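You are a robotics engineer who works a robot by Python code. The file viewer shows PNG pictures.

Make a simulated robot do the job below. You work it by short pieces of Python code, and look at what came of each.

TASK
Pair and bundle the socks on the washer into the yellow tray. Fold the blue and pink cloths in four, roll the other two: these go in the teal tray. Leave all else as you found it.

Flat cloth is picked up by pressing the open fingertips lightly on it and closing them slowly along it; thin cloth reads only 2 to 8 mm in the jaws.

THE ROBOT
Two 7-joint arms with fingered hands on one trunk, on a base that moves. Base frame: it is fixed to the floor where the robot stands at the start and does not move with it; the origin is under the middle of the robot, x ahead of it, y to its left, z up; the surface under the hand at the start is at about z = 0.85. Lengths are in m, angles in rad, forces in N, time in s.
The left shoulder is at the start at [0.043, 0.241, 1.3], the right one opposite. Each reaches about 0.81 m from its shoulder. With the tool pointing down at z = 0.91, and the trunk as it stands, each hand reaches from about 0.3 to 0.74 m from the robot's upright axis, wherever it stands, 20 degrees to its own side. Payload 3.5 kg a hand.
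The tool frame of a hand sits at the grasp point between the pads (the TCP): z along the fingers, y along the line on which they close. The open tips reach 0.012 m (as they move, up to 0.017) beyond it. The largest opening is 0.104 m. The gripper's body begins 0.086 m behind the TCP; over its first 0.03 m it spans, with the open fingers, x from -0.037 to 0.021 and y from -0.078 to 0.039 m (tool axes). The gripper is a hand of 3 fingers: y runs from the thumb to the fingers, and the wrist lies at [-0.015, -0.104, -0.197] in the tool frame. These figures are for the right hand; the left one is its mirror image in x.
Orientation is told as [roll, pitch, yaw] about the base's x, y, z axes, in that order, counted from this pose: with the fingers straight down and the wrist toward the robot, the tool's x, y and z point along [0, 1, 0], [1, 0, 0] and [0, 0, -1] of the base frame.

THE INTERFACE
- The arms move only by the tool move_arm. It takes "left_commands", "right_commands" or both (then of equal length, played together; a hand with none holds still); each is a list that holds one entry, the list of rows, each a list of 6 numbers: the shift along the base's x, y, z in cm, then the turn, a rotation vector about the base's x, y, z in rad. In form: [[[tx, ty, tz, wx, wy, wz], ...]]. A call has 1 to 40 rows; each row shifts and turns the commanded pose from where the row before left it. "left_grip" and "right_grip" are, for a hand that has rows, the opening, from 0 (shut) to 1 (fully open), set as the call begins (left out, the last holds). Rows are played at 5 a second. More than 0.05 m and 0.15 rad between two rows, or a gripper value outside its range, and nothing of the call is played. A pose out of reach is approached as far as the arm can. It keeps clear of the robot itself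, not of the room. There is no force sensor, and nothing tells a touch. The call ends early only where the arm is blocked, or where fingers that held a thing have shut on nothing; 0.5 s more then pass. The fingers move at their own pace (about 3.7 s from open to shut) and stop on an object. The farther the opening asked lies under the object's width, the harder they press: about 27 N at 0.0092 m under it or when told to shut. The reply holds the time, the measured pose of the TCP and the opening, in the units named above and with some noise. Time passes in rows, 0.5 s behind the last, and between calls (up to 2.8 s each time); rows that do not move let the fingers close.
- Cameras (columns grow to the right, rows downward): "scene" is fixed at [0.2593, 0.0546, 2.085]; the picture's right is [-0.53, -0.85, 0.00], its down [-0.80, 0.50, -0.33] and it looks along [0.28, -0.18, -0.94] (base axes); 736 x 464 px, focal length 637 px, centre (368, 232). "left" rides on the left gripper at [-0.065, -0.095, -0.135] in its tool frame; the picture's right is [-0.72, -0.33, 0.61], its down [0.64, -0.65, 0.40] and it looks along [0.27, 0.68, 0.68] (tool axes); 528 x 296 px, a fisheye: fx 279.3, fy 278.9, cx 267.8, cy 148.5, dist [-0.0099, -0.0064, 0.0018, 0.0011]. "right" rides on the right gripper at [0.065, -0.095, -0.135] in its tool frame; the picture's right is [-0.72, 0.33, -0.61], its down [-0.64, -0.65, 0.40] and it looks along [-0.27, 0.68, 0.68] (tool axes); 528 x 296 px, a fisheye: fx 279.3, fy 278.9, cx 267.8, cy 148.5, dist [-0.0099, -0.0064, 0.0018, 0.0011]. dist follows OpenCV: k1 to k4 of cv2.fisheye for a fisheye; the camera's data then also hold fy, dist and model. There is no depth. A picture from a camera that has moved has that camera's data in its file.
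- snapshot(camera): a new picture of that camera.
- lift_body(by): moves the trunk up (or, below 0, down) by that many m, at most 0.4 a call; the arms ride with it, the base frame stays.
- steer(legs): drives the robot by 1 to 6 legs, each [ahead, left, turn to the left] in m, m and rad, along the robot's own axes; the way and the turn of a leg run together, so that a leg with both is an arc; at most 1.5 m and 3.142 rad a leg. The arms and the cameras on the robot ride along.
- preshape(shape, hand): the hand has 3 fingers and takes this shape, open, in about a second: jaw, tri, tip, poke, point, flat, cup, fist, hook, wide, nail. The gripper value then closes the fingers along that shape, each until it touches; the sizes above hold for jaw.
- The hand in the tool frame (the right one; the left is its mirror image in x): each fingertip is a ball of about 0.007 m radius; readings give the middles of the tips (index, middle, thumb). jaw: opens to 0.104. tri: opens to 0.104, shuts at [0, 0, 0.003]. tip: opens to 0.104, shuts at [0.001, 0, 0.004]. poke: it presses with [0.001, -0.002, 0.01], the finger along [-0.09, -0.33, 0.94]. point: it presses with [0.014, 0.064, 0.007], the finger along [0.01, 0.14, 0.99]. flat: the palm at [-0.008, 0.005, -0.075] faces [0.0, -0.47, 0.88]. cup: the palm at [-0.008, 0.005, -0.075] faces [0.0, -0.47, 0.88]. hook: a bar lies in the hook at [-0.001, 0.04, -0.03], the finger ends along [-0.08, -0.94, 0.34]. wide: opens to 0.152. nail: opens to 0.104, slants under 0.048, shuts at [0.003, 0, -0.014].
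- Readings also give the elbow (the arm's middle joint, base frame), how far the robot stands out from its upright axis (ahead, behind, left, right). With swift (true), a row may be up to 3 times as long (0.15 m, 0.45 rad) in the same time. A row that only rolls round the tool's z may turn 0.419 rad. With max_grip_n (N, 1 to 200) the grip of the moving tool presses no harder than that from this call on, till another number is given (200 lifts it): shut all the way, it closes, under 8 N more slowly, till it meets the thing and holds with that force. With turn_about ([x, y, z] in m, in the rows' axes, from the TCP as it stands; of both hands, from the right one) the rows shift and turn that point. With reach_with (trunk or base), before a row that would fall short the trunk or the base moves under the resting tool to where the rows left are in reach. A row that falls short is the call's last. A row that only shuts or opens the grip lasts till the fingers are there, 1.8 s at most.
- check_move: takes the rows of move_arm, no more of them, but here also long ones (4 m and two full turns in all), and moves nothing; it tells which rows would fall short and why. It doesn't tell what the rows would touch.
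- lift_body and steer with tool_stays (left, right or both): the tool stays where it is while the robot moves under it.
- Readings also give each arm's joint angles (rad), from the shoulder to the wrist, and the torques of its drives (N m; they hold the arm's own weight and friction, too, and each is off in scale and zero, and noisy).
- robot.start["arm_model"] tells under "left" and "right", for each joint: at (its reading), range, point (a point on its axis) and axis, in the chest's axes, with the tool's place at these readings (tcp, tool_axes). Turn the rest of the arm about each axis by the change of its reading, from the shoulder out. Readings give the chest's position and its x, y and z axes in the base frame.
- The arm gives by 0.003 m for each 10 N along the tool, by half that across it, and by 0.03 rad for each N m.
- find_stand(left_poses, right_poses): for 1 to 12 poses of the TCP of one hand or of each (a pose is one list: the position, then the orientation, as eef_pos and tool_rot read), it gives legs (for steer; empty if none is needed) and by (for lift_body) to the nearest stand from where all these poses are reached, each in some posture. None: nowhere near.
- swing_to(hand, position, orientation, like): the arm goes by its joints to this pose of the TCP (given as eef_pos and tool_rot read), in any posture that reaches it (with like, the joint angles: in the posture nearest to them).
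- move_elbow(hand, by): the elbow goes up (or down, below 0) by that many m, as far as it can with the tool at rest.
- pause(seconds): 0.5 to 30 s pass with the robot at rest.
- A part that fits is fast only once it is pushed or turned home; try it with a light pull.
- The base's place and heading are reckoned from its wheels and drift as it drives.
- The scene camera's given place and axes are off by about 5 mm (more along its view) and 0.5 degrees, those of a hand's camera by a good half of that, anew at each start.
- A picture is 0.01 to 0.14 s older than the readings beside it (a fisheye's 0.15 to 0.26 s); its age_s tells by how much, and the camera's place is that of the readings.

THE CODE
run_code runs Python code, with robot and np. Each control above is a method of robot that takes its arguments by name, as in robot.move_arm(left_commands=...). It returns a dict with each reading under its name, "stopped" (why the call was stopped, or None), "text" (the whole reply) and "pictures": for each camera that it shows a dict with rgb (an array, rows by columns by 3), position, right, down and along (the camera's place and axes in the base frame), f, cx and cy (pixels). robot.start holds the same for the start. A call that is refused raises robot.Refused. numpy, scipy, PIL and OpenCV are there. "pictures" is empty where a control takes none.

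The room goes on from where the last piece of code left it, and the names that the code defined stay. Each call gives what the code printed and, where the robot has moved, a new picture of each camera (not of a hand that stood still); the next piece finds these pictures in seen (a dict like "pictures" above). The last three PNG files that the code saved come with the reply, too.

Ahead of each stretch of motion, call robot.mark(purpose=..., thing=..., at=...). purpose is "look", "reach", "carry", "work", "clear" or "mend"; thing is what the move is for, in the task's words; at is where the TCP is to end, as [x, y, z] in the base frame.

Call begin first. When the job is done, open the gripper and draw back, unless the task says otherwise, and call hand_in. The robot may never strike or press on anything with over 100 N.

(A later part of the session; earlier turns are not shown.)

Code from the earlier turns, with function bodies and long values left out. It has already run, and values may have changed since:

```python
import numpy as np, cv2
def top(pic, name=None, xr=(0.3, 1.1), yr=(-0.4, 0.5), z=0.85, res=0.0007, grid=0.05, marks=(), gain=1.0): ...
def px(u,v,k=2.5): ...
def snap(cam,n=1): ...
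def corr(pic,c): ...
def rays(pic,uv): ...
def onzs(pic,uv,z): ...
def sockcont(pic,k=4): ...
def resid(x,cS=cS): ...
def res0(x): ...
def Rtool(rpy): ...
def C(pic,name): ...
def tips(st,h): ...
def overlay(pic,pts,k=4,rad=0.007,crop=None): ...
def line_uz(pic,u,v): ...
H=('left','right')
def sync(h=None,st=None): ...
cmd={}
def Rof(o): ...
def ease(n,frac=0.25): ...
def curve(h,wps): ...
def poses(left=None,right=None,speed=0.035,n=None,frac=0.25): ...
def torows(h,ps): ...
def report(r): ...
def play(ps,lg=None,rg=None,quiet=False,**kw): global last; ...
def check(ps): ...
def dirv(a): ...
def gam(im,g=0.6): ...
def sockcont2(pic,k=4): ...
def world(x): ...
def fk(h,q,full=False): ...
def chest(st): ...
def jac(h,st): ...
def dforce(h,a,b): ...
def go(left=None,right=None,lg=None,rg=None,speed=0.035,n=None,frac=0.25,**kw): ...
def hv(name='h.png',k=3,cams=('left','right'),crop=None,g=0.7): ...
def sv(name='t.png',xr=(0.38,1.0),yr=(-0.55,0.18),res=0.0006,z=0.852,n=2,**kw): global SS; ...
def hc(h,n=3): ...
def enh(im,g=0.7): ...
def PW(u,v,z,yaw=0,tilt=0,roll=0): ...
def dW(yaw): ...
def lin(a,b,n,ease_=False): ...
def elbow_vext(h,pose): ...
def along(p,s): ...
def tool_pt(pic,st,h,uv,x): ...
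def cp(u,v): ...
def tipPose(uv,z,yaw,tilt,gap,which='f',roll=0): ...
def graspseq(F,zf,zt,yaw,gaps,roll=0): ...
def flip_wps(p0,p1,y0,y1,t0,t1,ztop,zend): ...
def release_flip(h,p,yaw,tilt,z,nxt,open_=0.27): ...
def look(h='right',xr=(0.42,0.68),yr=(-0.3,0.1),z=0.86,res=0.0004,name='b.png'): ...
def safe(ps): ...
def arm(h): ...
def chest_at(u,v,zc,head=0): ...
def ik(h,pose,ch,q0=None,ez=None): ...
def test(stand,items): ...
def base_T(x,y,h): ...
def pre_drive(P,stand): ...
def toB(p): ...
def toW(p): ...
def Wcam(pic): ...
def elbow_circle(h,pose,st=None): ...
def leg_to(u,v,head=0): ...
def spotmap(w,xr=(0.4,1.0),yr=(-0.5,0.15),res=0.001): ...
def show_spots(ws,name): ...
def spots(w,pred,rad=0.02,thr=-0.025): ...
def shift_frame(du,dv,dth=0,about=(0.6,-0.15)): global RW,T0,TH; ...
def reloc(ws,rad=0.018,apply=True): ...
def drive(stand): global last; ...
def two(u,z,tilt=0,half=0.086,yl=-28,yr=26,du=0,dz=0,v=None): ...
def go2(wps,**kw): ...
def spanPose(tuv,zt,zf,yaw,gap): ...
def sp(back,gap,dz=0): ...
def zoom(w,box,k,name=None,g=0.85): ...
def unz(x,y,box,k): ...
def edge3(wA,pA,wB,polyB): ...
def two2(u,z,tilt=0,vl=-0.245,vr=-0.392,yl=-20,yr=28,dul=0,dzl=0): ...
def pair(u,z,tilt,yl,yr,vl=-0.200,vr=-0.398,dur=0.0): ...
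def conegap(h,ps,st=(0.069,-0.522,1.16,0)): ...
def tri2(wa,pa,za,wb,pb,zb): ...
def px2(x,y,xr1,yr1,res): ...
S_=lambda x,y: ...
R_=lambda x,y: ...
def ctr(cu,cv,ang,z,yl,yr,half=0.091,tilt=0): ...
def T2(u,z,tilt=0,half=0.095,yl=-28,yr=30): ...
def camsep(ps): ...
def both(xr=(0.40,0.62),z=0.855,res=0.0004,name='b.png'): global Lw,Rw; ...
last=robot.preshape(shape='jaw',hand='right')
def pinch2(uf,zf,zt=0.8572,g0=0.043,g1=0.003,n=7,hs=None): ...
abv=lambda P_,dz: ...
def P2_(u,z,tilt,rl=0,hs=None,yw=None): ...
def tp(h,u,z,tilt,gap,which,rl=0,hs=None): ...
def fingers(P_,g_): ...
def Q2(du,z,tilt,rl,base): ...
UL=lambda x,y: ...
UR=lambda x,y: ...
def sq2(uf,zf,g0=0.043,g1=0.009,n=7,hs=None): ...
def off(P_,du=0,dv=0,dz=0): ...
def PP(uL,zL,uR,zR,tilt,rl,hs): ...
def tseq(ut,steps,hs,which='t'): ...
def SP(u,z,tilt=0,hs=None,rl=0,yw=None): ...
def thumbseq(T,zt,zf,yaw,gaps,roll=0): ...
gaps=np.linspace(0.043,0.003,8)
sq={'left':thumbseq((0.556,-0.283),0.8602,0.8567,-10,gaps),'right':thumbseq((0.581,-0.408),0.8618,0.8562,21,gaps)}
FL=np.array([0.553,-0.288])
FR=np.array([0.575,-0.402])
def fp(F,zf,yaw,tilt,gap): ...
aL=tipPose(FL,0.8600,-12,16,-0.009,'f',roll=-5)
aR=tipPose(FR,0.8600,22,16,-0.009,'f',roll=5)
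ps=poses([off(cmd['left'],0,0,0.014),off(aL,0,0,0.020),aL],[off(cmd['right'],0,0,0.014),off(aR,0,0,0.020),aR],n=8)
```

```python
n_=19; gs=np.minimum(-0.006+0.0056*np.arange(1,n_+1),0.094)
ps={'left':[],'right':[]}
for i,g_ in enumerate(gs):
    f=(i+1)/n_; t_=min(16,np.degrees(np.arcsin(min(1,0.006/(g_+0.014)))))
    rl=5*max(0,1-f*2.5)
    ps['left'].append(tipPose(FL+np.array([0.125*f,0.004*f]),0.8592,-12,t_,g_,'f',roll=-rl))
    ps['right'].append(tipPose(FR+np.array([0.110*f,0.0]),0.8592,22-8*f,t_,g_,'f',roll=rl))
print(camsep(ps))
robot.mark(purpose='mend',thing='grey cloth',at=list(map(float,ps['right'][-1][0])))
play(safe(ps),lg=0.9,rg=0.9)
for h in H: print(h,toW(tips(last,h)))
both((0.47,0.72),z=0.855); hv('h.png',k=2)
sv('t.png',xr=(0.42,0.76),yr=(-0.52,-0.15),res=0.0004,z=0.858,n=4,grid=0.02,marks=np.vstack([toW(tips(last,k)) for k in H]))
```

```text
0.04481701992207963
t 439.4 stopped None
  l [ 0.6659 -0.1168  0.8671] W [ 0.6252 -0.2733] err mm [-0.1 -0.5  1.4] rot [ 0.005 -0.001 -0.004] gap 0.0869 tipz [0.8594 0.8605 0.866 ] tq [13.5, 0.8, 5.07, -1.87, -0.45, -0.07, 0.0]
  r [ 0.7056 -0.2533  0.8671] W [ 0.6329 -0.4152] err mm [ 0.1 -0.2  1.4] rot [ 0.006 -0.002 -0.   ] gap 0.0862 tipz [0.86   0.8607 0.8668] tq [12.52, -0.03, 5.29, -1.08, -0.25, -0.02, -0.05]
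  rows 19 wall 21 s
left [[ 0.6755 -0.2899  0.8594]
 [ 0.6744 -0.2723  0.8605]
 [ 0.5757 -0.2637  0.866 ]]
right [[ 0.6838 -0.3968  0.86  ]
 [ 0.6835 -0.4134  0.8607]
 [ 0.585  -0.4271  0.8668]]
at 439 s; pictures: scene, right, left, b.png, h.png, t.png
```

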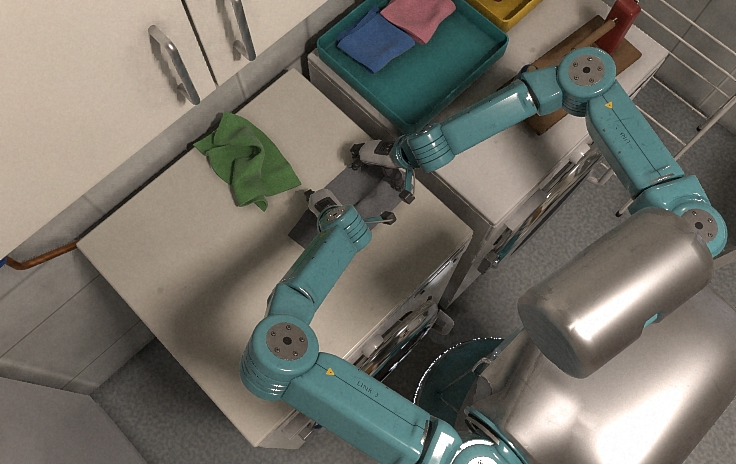

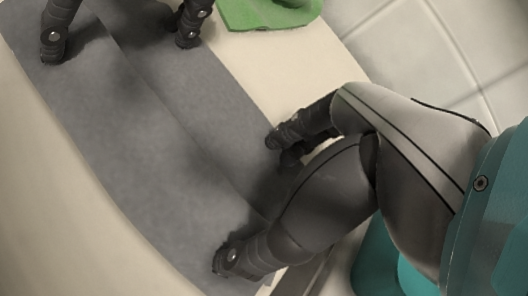

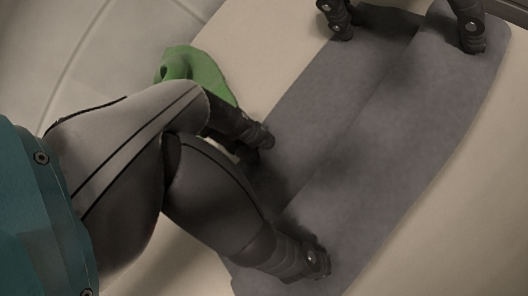

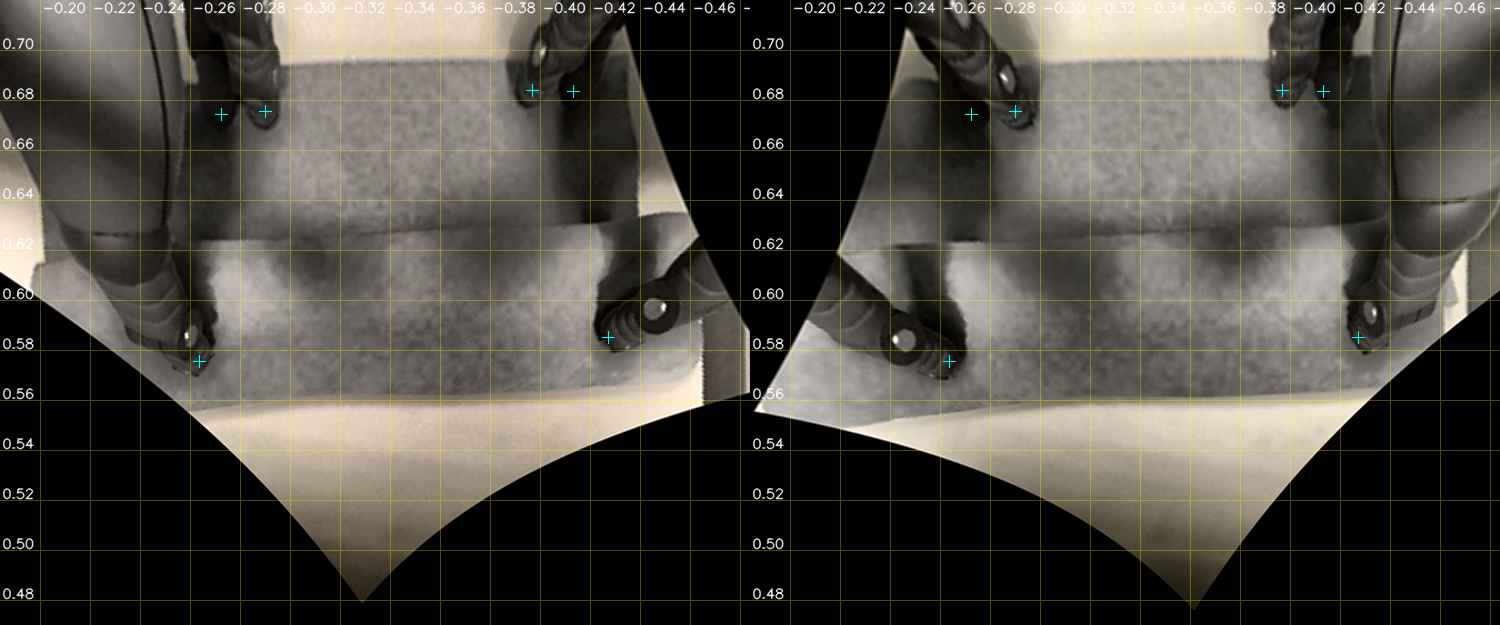

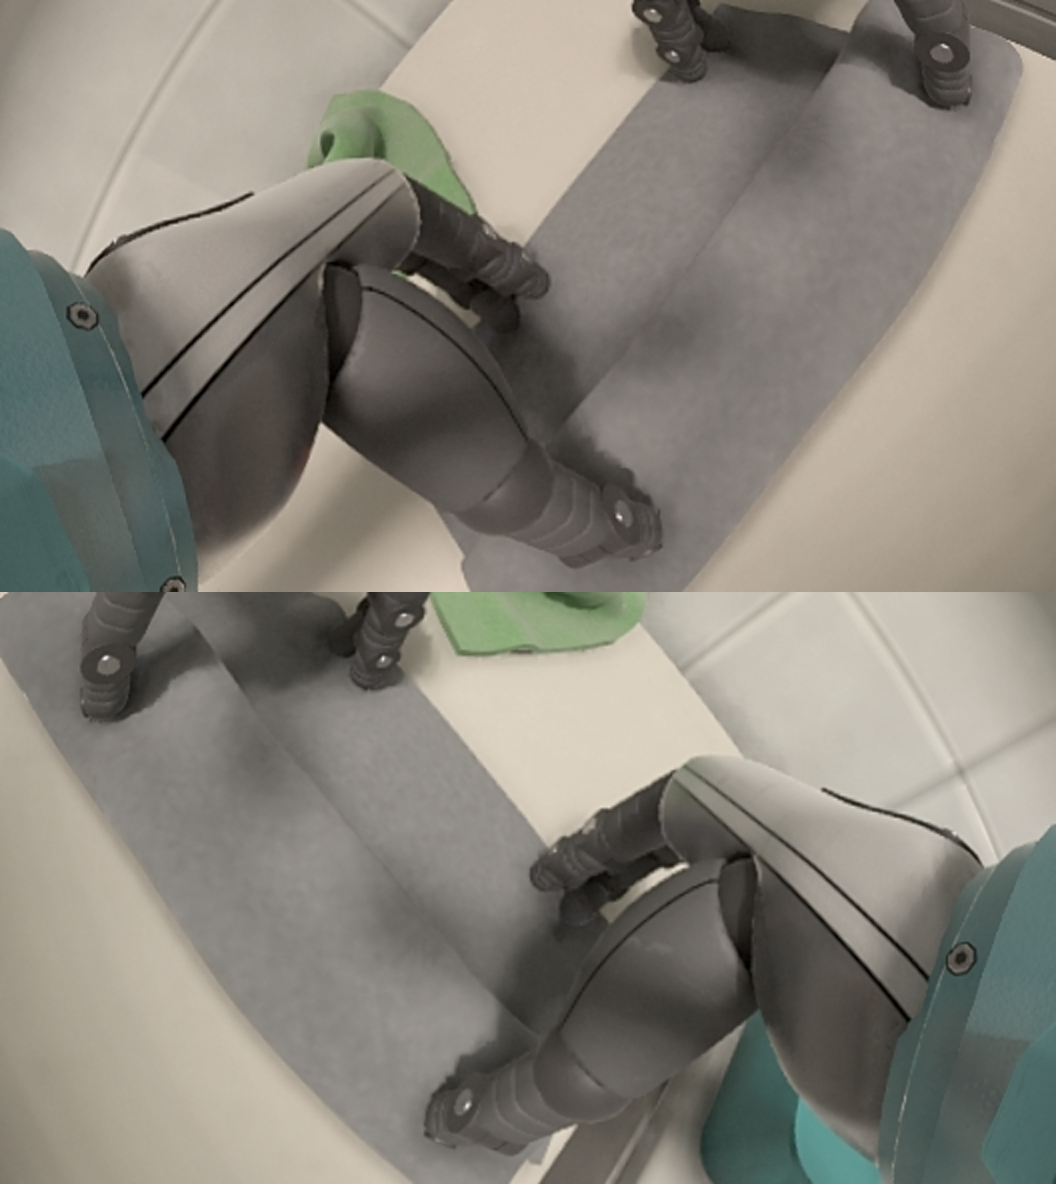

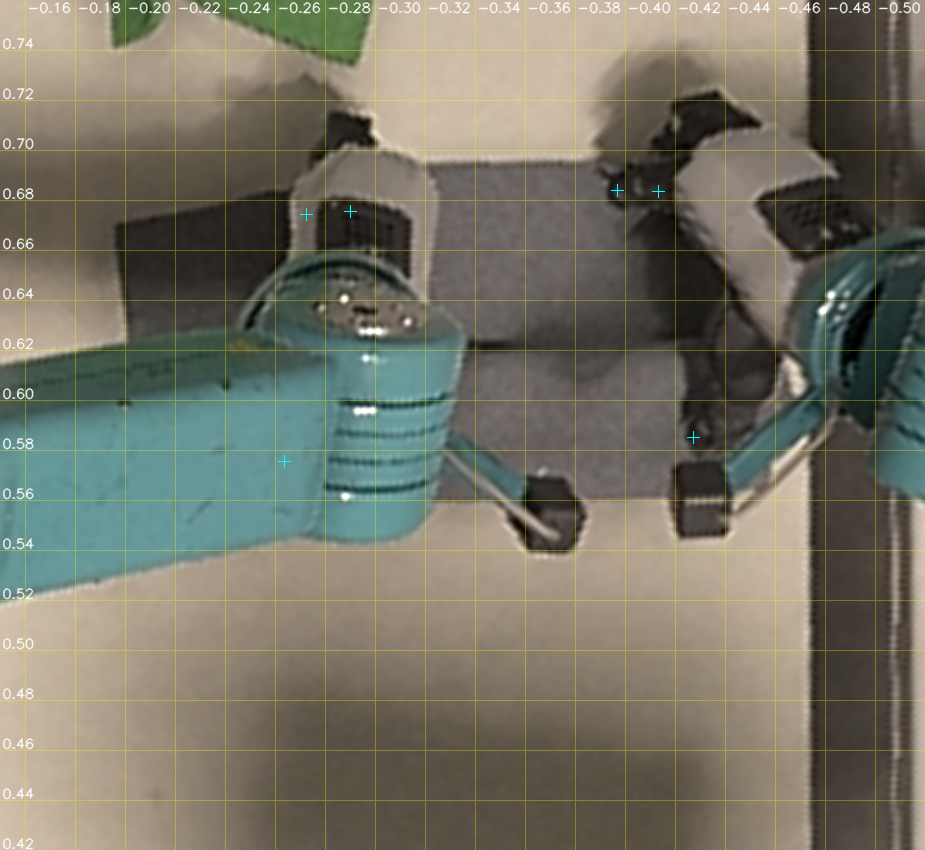

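```python
vc=-0.324; HS=0.070
a={h:tp(h,u,0.8594,3.5,0.016,'f') for h,u in zip(H,(0.668,0.674))}
robot.mark(purpose='mend',thing='grey cloth',at=list(map(float,a['right'][0])))
ps=poses(*[[off(cmd[h],0.002,0,0.022),abv(a[h],0.026)] for h in H],n=12); print(camsep(ps))
play(safe(ps),lg=0.155,rg=0.155)
for h in H: print(h,toW(tips(last,h)))
both((0.52,0.72),z=0.86); hv('h.png',k=2)
sv('t.png',xr=(0.48,0.76),yr=(-0.52,-0.15),res=0.0004,z=0.86,n=4,grid=0.02,marks=np.vstack([toW(tips(last,k)) for k in H]))
```

```text
0.05444016737771969
t 440.5 stopped stopped in row 5 (left hand): the held thing left the tool; the commanded pose is now the measured one
  l [ 0.6671 -0.1159  0.887 ] W [ 0.6266 -0.2727] err mm [-21.4 -27.3  -2.8] rot [ 0.005 -0.005 -0.004] gap 0.0524 tipz [0.88   0.8809 0.886 ] tq [14.45, 0.47, 6.35, -1.8, -0.38, 0.07, -0.01]
  r [ 0.7079 -0.253   0.8874] W [ 0.6352 -0.4154] err mm [-19.5 -23.4  -2.4] rot [ 0.006 -0.007  0.035] gap 0.0528 tipz [0.8813 0.8821 0.8857] tq [13.47, -0.33, 6.34, -1.03, -0.29, 0.12, -0.02]
  rows 12 wall 5 s
time_s: 440.5
left_eef_pos: [0.6671, -0.1159, 0.887]
left_tool_rot: [0.005, 0.056, 0.016]
left_finger_gap: 0.0524
left_shape: jaw
left_fingertips: [[-0.0065, 0.0419, 0.0046], [0.0117, 0.0328, 0.0043], [0.0005, -0.028, 0.0026]]
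left_joint angles: [1.99, 0.375, -2.131, 1.724, 1.084, -0.874, 1.408]
left_joint torques: [14.45, 0.47, 6.35, -1.8, -0.38, 0.07, -0.01]
left_elbow: [0.417, 0.092, 1.215]
right_eef_pos: [0.7079, -0.253, 0.8874]
right_tool_rot: [0.002, 0.052, 0.473]
right_finger_gap: 0.0528
right_shape: jaw
right_fingertips: [[0.0046, 0.0411, 0.004], [-0.0112, 0.0318, 0.0036], [-0.0004, -0.029, 0.0032]]
right_joint angles: [1.754, 0.482, -1.815, 1.696, 0.995, -1.044, 1.189]
right_joint torques: [13.47, -0.33, 6.34, -1.03, -0.29, 0.12, -0.02]
right_elbow: [0.569, -0.575, 1.155]
left joints allow a turn about the tool's z of: [0.524, -1.92]
right joints allow a turn about the tool's z of: [1.92, -1.92]
trunk travel left (down, up): [-0.255, 0.499]
robot x, y, heading: [0.1351, -0.3084, 0.23]
stands out: [0.64, 0.24, 0.4, 0.42]
chest position: [0.1958, -0.2967, 1.161]
chest axes: [[0.9603, 0.2241, -0.1662], [-0.2273, 0.9738, -0.0001], [0.1619, 0.0378, 0.9861]]
stopped in row 5 (left hand): the held thing left the tool; the commanded pose is now the measured one
Traceback (most recent call last):
  File "code187", line 5, in <module>
    play(safe(ps),lg=0.155,rg=0.155)
    ~~~~^^^^^^^^^^^^^^^^^^^^^^^^^^^^
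  File "code7", line 65, in play
    print(r['text']); raise RuntimeError('stopped: %s'%r['stopped'])
                      ^^^^^^^^^^^^^^^^^^^^^^^^^^^^^^^^^^^^^^^^^^^^^^
RuntimeError: stopped: stopped in row 5 (left hand): the held thing left the tool; the commanded pose is now the measured one
at 441 s; pictures: scene, right, left
```

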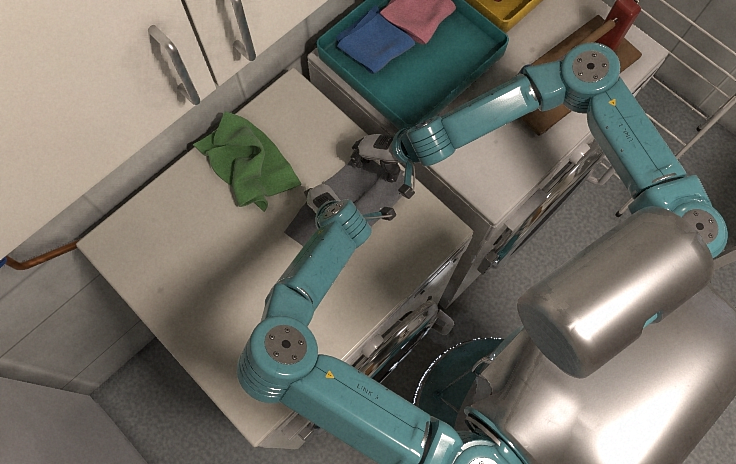

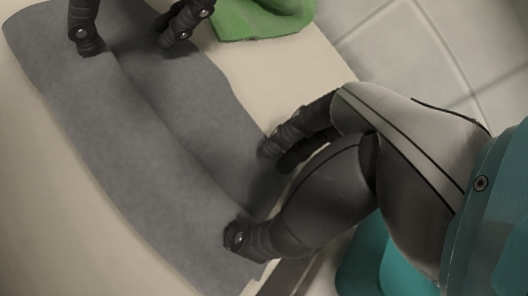

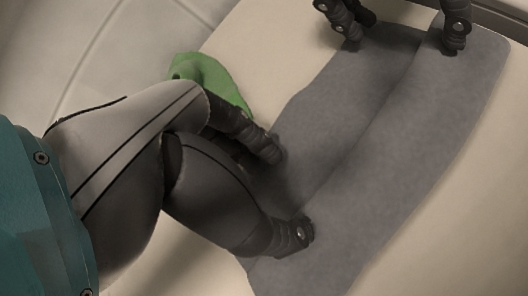

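```python
sync()
ps=poses(*[[abv(a[h],0.026)] for h in H],n=7); print(camsep(ps))
play(safe(ps),lg=0.155,rg=0.155)
for h in H: print(h,toW(tips(last,h)))
both((0.52,0.72),z=0.86); hv('h.png',k=2)
sv('t.png',xr=(0.48,0.76),yr=(-0.52,-0.15),res=0.0004,z=0.86,n=4,grid=0.02,marks=np.vstack([toW(tips(last,k)) for k in H]))
```

```text
0.055306610848111906
t 442.9 stopped None
  l [ 0.6881 -0.0884  0.8899] W [ 0.6533 -0.2506] err mm [-0.4  0.2  0.1] rot [ 0.    -0.002  0.002] gap 0.016 tipz [0.8849 0.885  0.8883] tq [14.43, 0.42, 5.89, -1.75, -0.49, 0.26, 0.01]
  r [ 0.7271 -0.2297  0.8902] W [ 0.6592 -0.3971] err mm [-0.3 -0.1  0.4] rot [-0.002 -0.001  0.004] gap 0.0158 tipz [0.8853 0.8851 0.8887] tq [13.67, 0.36, 6.11, -0.54, -0.44, 0.18, 0.05]
  rows 7 wall 4 s
left [[ 0.6657 -0.2597  0.8849]
 [ 0.6701 -0.2427  0.885 ]
 [ 0.6388 -0.2474  0.8883]]
right [[ 0.6724 -0.3879  0.8853]
 [ 0.6751 -0.4047  0.8851]
 [ 0.6438 -0.3997  0.8887]]
at 443 s; pictures: scene, right, left, b.png, h.png, t.png
```

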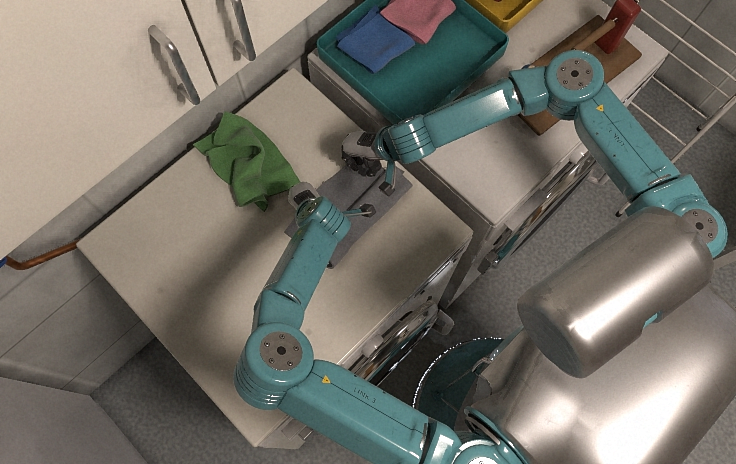

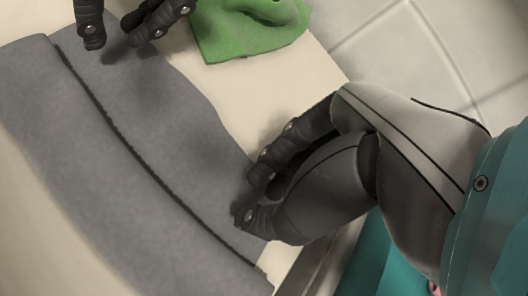

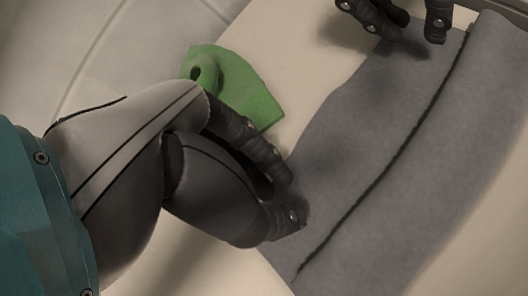

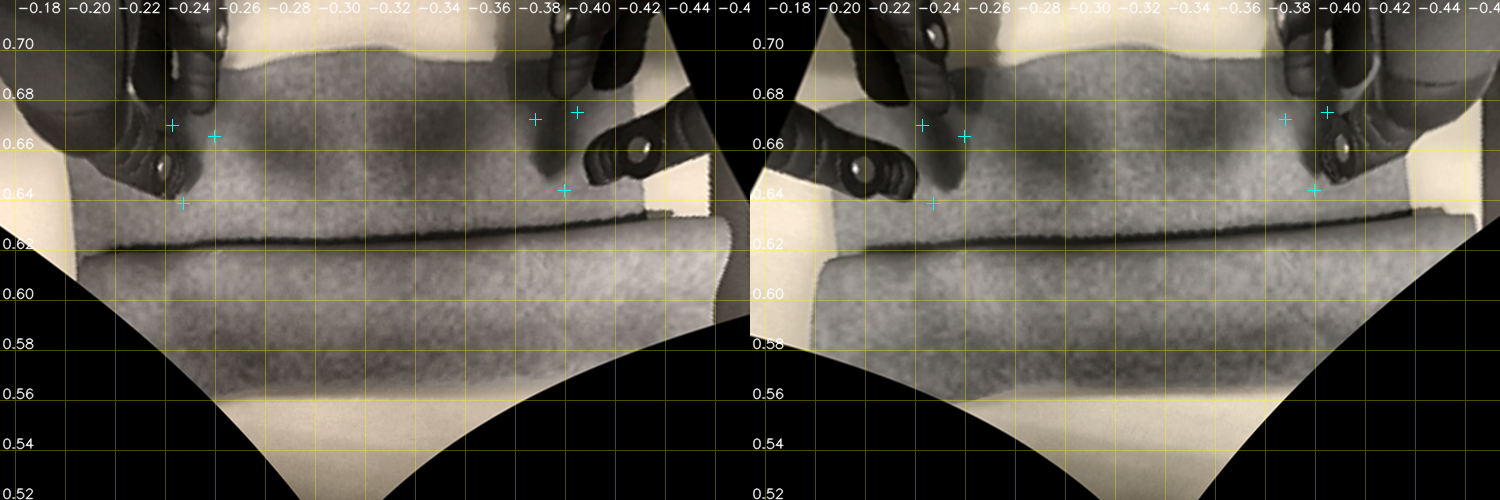

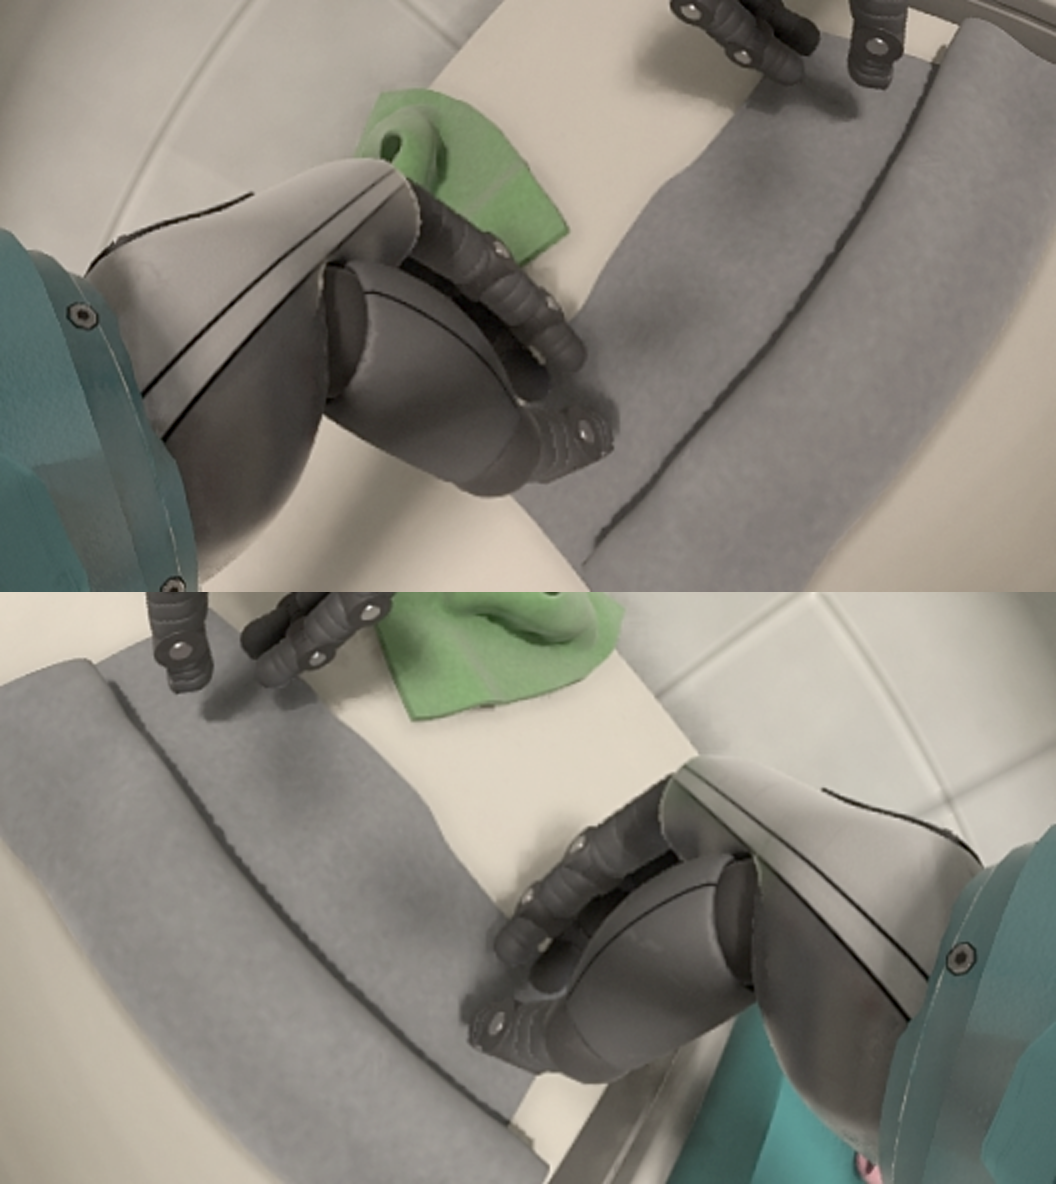

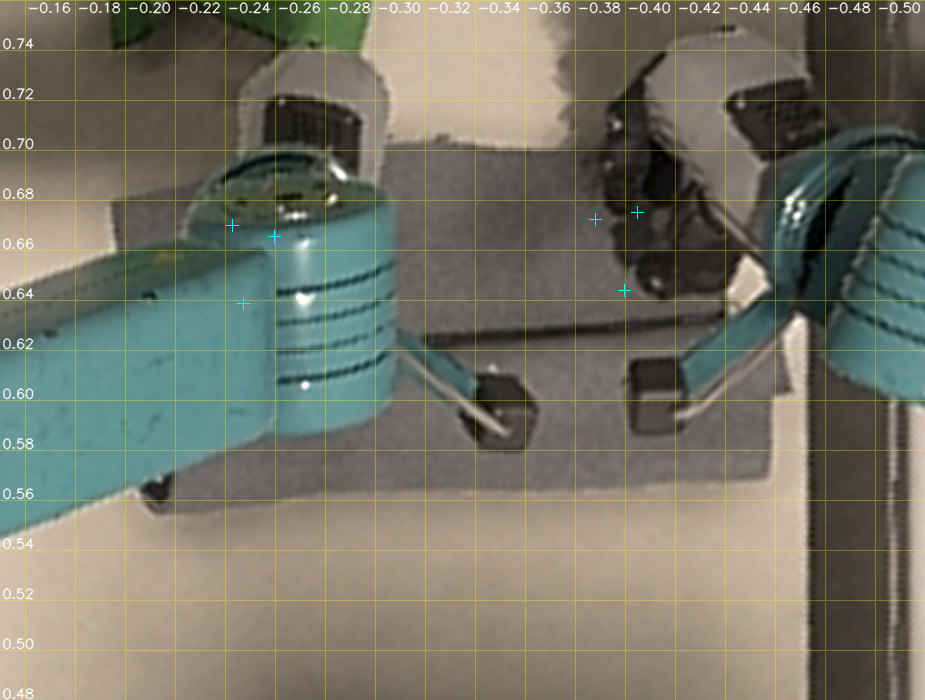

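```python
ufp={'left':0.668,'right':0.674}
def bull(gs,zf=0.8592,zt=0.8618,dhs=0.0):
    out={h:[] for h in H}
    for i,g_ in enumerate(gs):
        t_=np.degrees(np.arcsin((zt-zf)/(g_+0.014)))
        for h in H: out[h].append(tp(h,ufp[h],zf,t_,g_,'f',hs=HS+dhs*(i+1)/len(gs)))
    return out
b0=bull([0.016]); ps=poses(b0['left'],b0['right'],n=4)
robot.mark(purpose='work',thing='grey cloth',at=list(map(float,b0['right'][0][0])))
play(safe(ps))
ps=bull([0.021,0.0265,0.032,0.0375,0.043,0.046,0.046],dhs=0.002); print(camsep(ps))
play(safe(ps),lg=0.44,rg=0.44)
for h in H: print(h,toW(tips(last,h)))
both((0.50,0.72),z=0.86); hv('h.png',k=2)
sv('t.png',xr=(0.48,0.76),yr=(-0.52,-0.15),res=0.0004,z=0.86,n=4,grid=0.02,marks=np.vstack([toW(tips(last,k)) for k in H]))
```

```text
t 444.1 stopped None
  l [ 0.6885 -0.089   0.8654] W [ 0.6535 -0.2513] err mm [-0.1 -0.4  1.4] rot [ 0.    -0.005  0.002] gap 0.0161 tipz [0.86   0.8602 0.8641] tq [13.62, 0.1, 5.14, -1.22, -0.32, 0.07, 0.08]
  r [ 0.7268 -0.2294  0.8657] W [ 0.659  -0.3967] err mm [-0.7  0.1  1.7] rot [-0.001 -0.002  0.004] gap 0.016 tipz [0.8604 0.8602 0.8646] tq [12.36, 0.07, 4.95, -0.63, -0.13, -0.11, 0.01]
  rows 4 wall 2 s
0.05610662901649919
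t 445.9 stopped None
  l [ 0.6724 -0.0875  0.8648] W [ 0.6382 -0.2462] err mm [-0.5 -0.5  0.8] rot [ 0.003 -0.005 -0.002] gap 0.0319 tipz [0.8603 0.8608 0.8631] tq [13.31, -0.41, 5.0, -1.32, -0.11, -0.07, -0.01]
  r [ 0.7141 -0.2382  0.8654] W [ 0.6446 -0.4024] err mm [-0.1 -0.3  1.4] rot [ 0.002 -0.005  0.002] gap 0.0441 tipz [0.8597 0.8601 0.8637] tq [12.07, 0.42, 4.97, -0.34, -0.03, 0.0, 0.02]
  rows 7 wall 10 s
left [[ 0.6587 -0.2566  0.8603]
 [ 0.6685 -0.2415  0.8608]
 [ 0.6242 -0.2427  0.8631]]
right [[ 0.6734 -0.3897  0.8597]
 [ 0.676  -0.4062  0.8601]
 [ 0.6147 -0.4084  0.8637]]
at 446 s; pictures: scene, right, left, b.png, h.png, t.png
```

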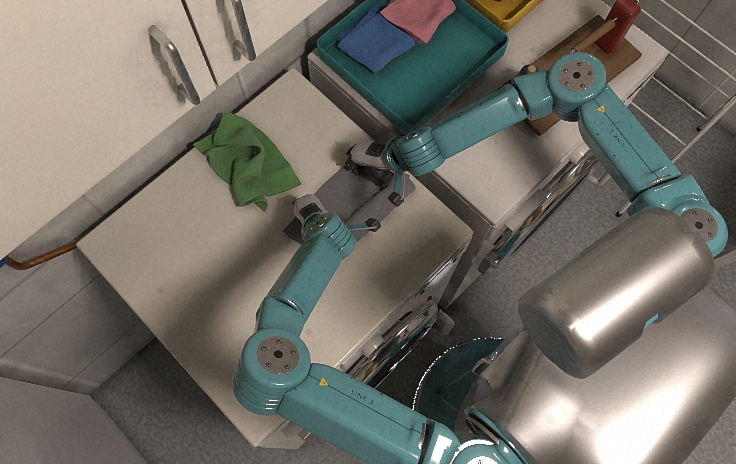

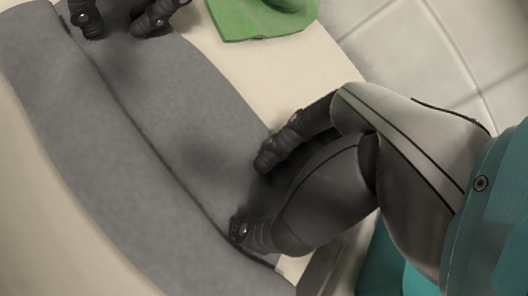

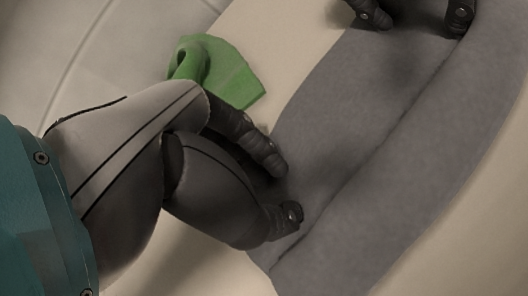

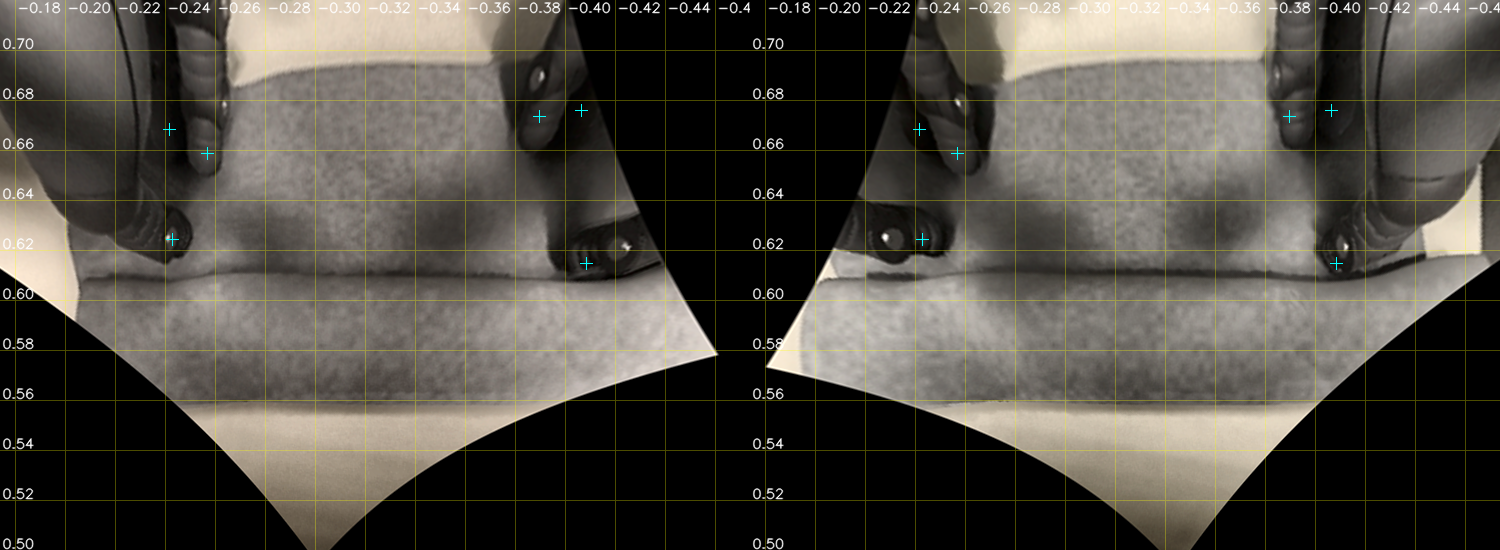

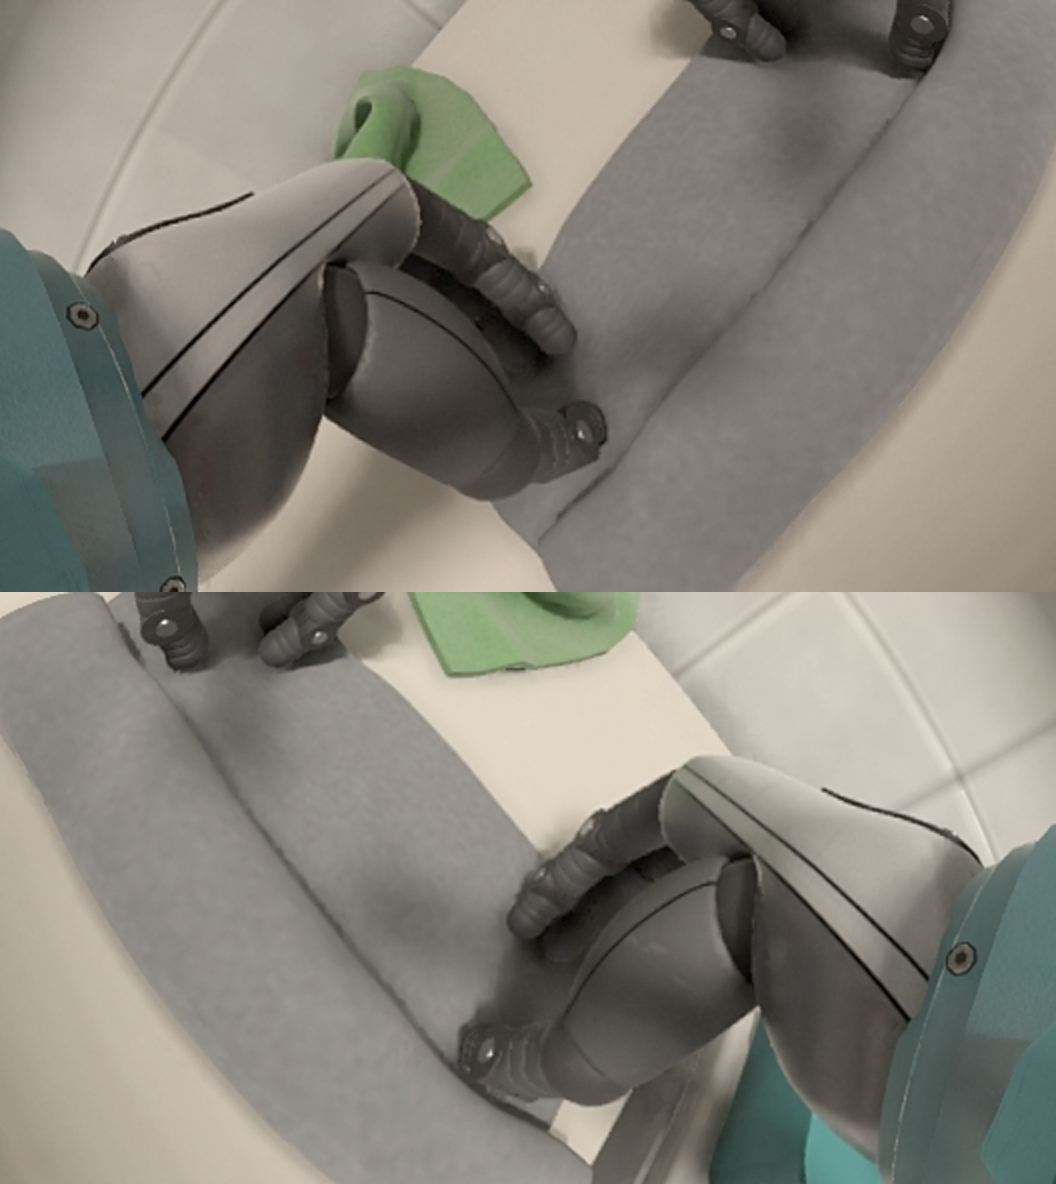

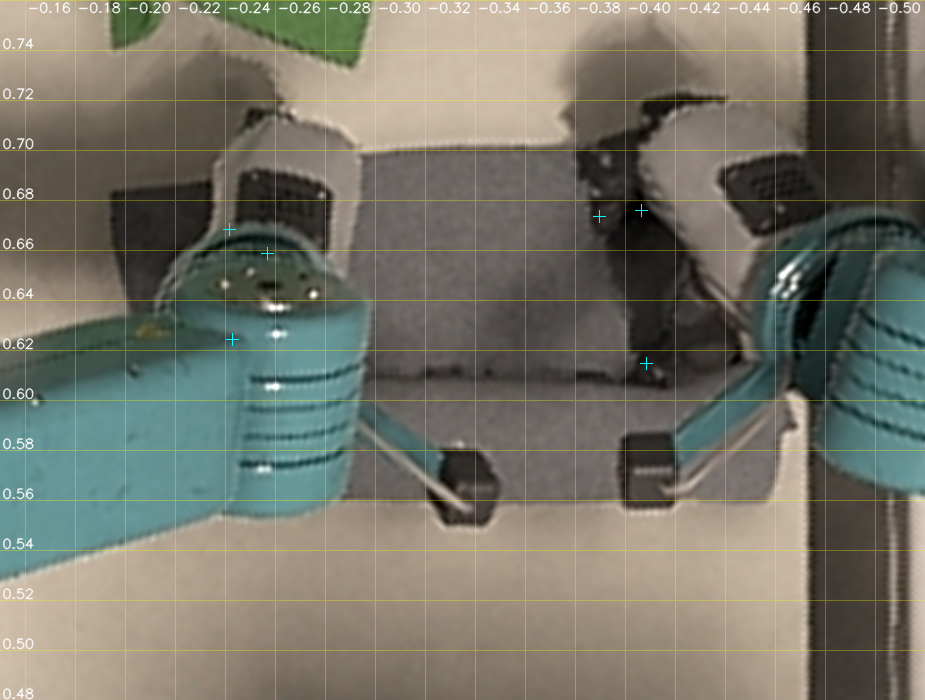

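```python
HS=0.072
pl=bull([0.038,0.0435,0.049,0.0545,0.060,0.065,0.066,0.066],zt=0.8625)['left']; pr=bull([0.050,0.0555,0.061,0.0665,0.071,0.071,0.071,0.071],zt=0.8622)['right']
ps={'left':pl,'right':pr}; print(camsep(ps))
play(safe(ps),lg=0.635,rg=0.683)
for h in H: print(h,toW(tips(last,h)))
both((0.50,0.72),z=0.86); hv('h.png',k=2)
sv('t.png',xr=(0.48,0.76),yr=(-0.52,-0.15),res=0.0004,z=0.86,n=4,grid=0.02,marks=np.vstack([toW(tips(last,k)) for k in H]))
```

```text
0.06520329953652512
t 448.1 stopped None
  l [ 0.6622 -0.0881  0.8657] W [ 0.6281 -0.2445] err mm [-0.7 -0.9  1.4] rot [-0.002 -0.001 -0.003] gap 0.0594 tipz [0.8603 0.8602 0.8636] tq [12.88, 0.26, 4.83, -1.88, -0.2, 0.05, 0.01]
  r [ 0.7025 -0.2439  0.8656] W [ 0.632  -0.4053] err mm [-0.4 -0.7  1.4] rot [-0.001 -0.003  0.002] gap 0.0498 tipz [0.8608 0.8615 0.8624] tq [11.81, -0.26, 5.14, -0.53, -0.07, -0.06, -0.01]
  rows 8 wall 11 s
left [[ 0.6636 -0.2577  0.8603]
 [ 0.6676 -0.2417  0.8602]
 [ 0.5915 -0.237   0.8636]]
right [[ 0.6659 -0.3921  0.8608]
 [ 0.6691 -0.409   0.8615]
 [ 0.6054 -0.4116  0.8624]]
at 449 s; pictures: scene, right, left, b.png, h.png, t.png
```

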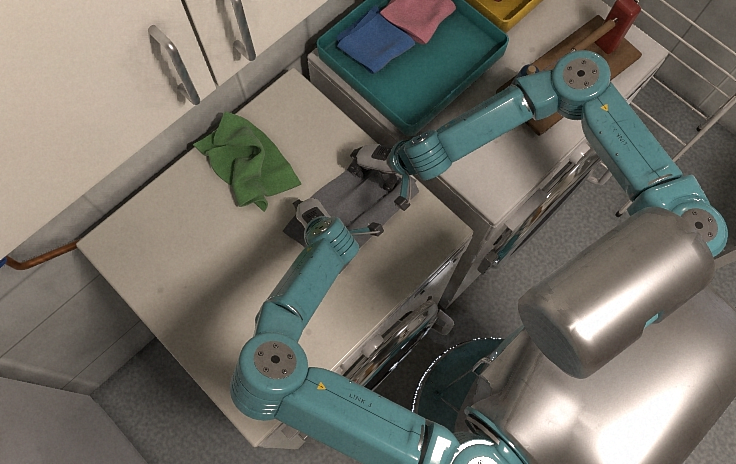

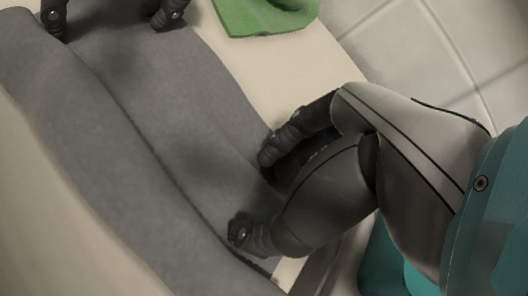

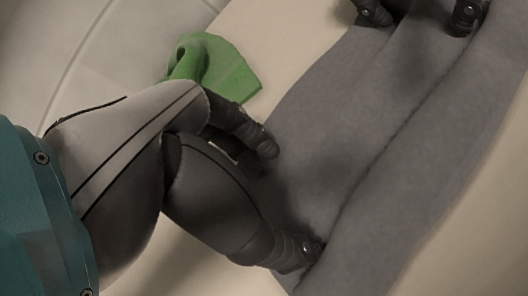

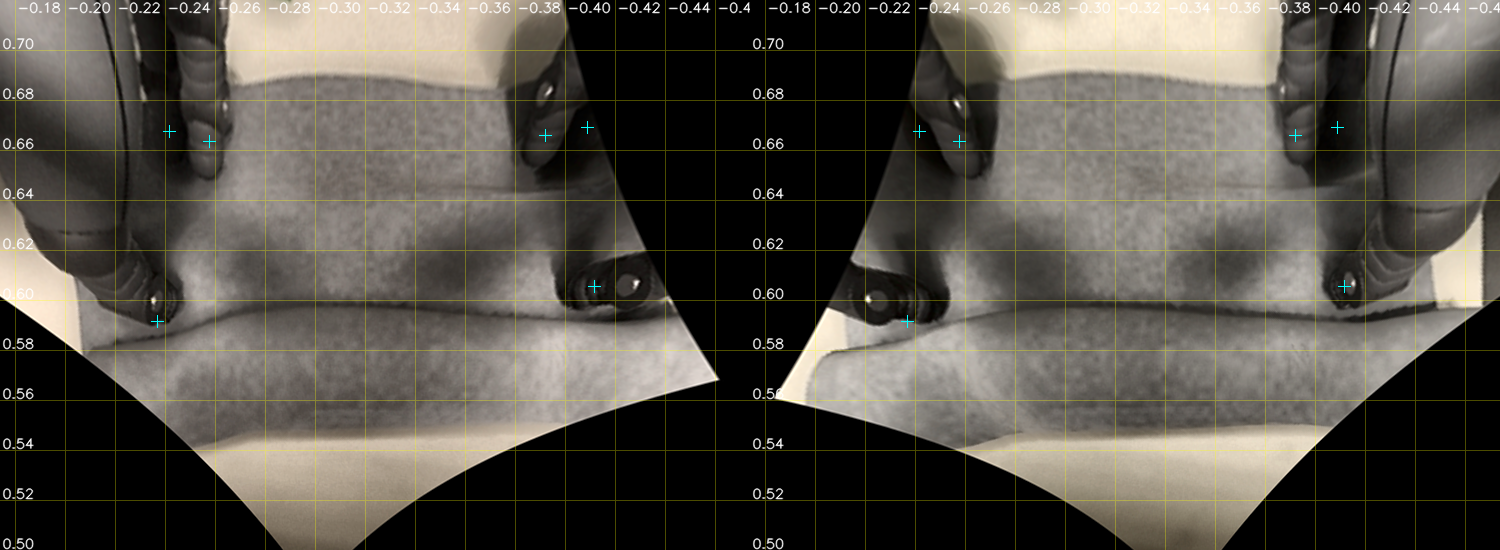

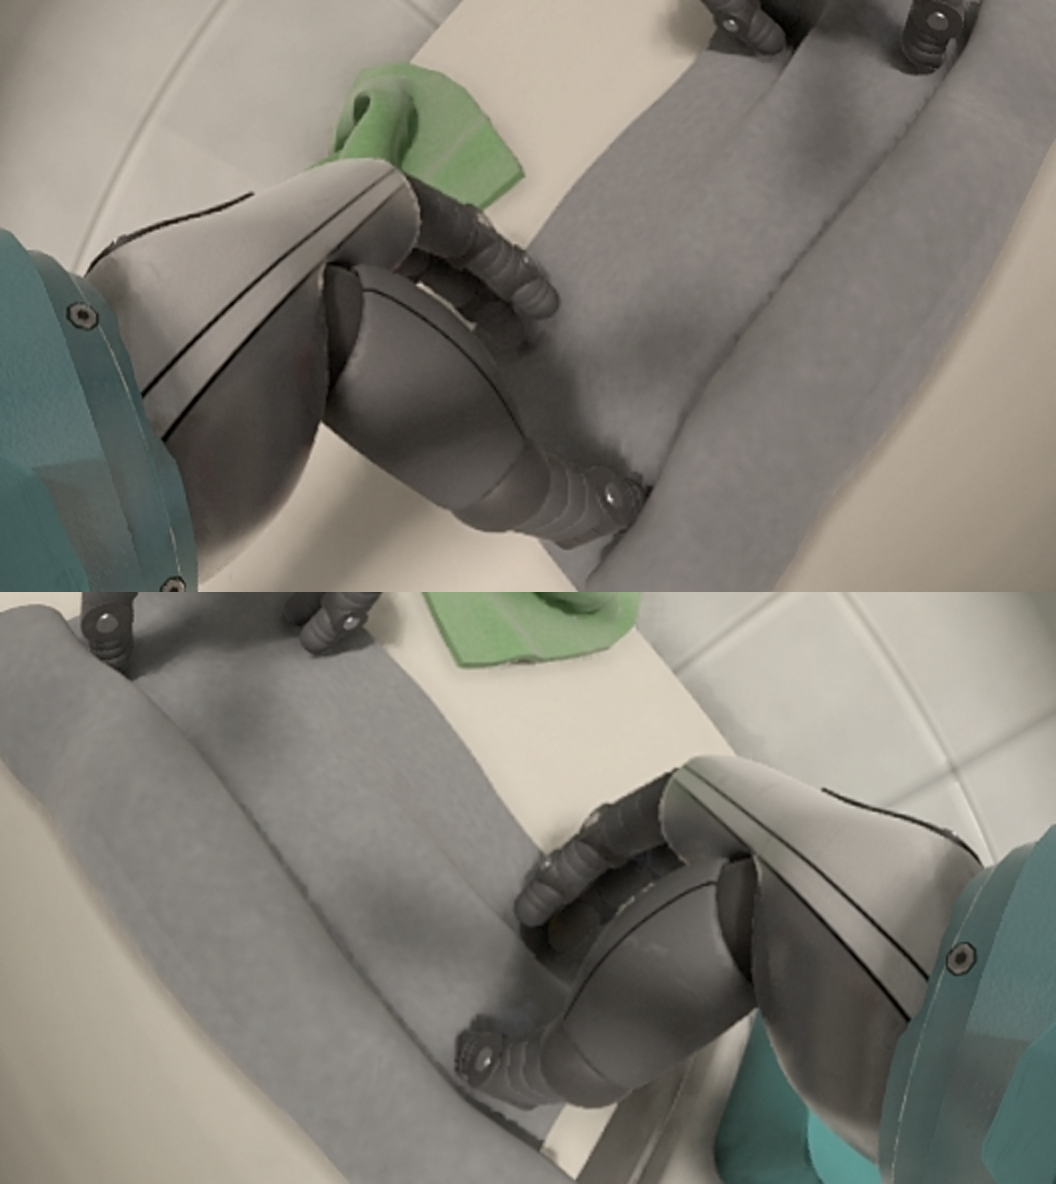

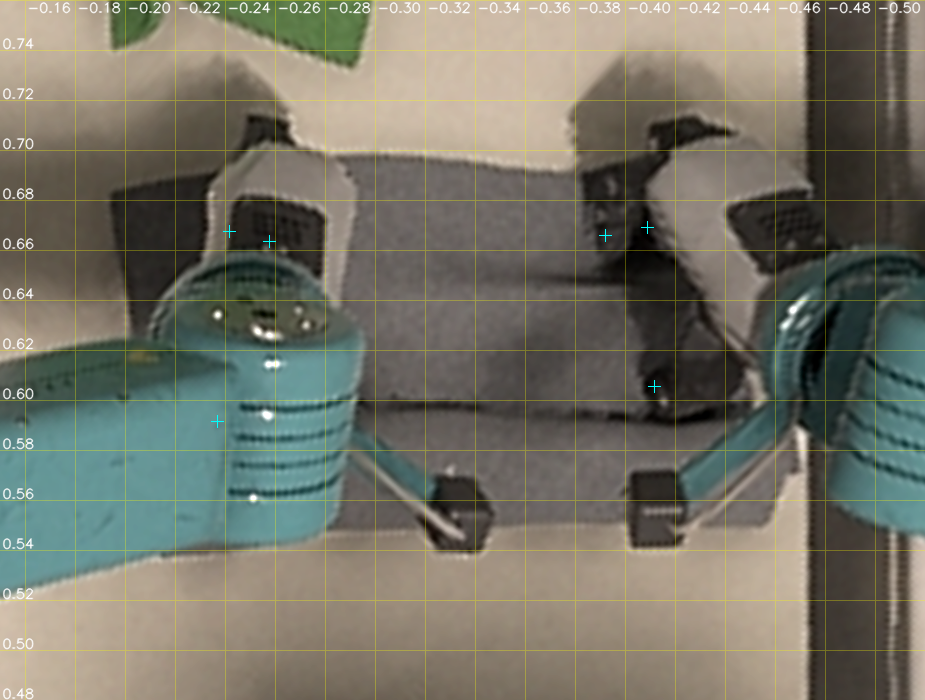

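```python
print(last['text'])
pl=bull([0.067,0.069,0.069,0.069],zt=0.8630,zf=0.8596)['left']; pr=bull([0.072,0.074,0.074,0.074],zt=0.8634,zf=0.8596)['right']
ps={'left':pl,'right':pr}
play(safe(ps),lg=0.665,rg=0.715,max_grip_n=20)
for h in H: print(h,toW(tips(last,h)))
both((0.50,0.72),z=0.86)
sv('t.png',xr=(0.48,0.76),yr=(-0.52,-0.15),res=0.0004,z=0.86,n=4,grid=0.02,marks=np.vstack([toW(tips(last,k)) for k in H]))
```

```text
time_s: 448.1
left_eef_pos: [0.6622, -0.0881, 0.8657]
left_tool_rot: [-0.002, 0.04, 0.016]
left_finger_gap: 0.0594
left_shape: jaw
left_fingertips: [[-0.0054, 0.0377, 0.0039], [0.0111, 0.0382, 0.004], [-0.0004, -0.0373, 0.0036]]
left_joint angles: [1.944, 0.454, -2.155, 1.751, 0.981, -0.834, 1.424]
left_joint torques: [12.88, 0.26, 4.83, -1.88, -0.2, 0.05, 0.01]
left_elbow: [0.407, 0.113, 1.2]
right_eef_pos: [0.7025, -0.2439, 0.8656]
right_tool_rot: [-0.002, 0.033, 0.44]
right_finger_gap: 0.0498
right_shape: jaw
right_fingertips: [[0.0059, 0.036, 0.0036], [-0.0113, 0.0356, 0.0029], [-0.0005, -0.0272, 0.0041]]
right_joint angles: [1.703, 0.443, -1.829, 1.689, 0.897, -1.056, 1.288]
right_joint torques: [11.81, -0.26, 5.14, -0.53, -0.07, -0.06, -0.01]
right_elbow: [0.57, -0.564, 1.141]
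left joints allow a turn about the tool's z of: [0.524, -2.094]
right joints allow a turn about the tool's z of: [1.92, -1.92]
trunk travel left (down, up): [-0.255, 0.499]
robot x, y, heading: [0.1351, -0.3084, 0.23]
stands out: [0.64, 0.24, 0.42, 0.41]
chest position: [0.1953, -0.2969, 1.1615]
chest axes: [[0.9604, 0.2242, -0.1654], [-0.2273, 0.9738, 0.0], [0.1611, 0.0376, 0.9862]]
t 449.9 stopped None
  l [ 0.6608 -0.0874  0.8658] W [ 0.6269 -0.2435] err mm [-0.6 -0.2  1. ] rot [ 0.    -0.001 -0.002] gap 0.0685 tipz [0.8607 0.8608 0.864 ] tq [13.12, 0.29, 5.23, -1.13, -0.28, -0.01, 0.07]
  r [ 0.7012 -0.244   0.8664] W [ 0.6307 -0.4052] err mm [-0.4 -0.1  1.4] rot [ 0.001 -0.003  0.002] gap 0.075 tipz [0.8598 0.8606 0.8646] tq [11.97, 0.16, 5.02, -0.61, -0.08, -0.01, 0.02]
  rows 4 wall 7 s
left [[ 0.6668 -0.2577  0.8607]
 [ 0.6694 -0.2411  0.8608]
 [ 0.5856 -0.2349  0.864 ]]
right [[ 0.6736 -0.3901  0.8598]
 [ 0.678  -0.4059  0.8606]
 [ 0.5869 -0.4142  0.8646]]
at 450 s; pictures: scene, right, b.png, t.png
```

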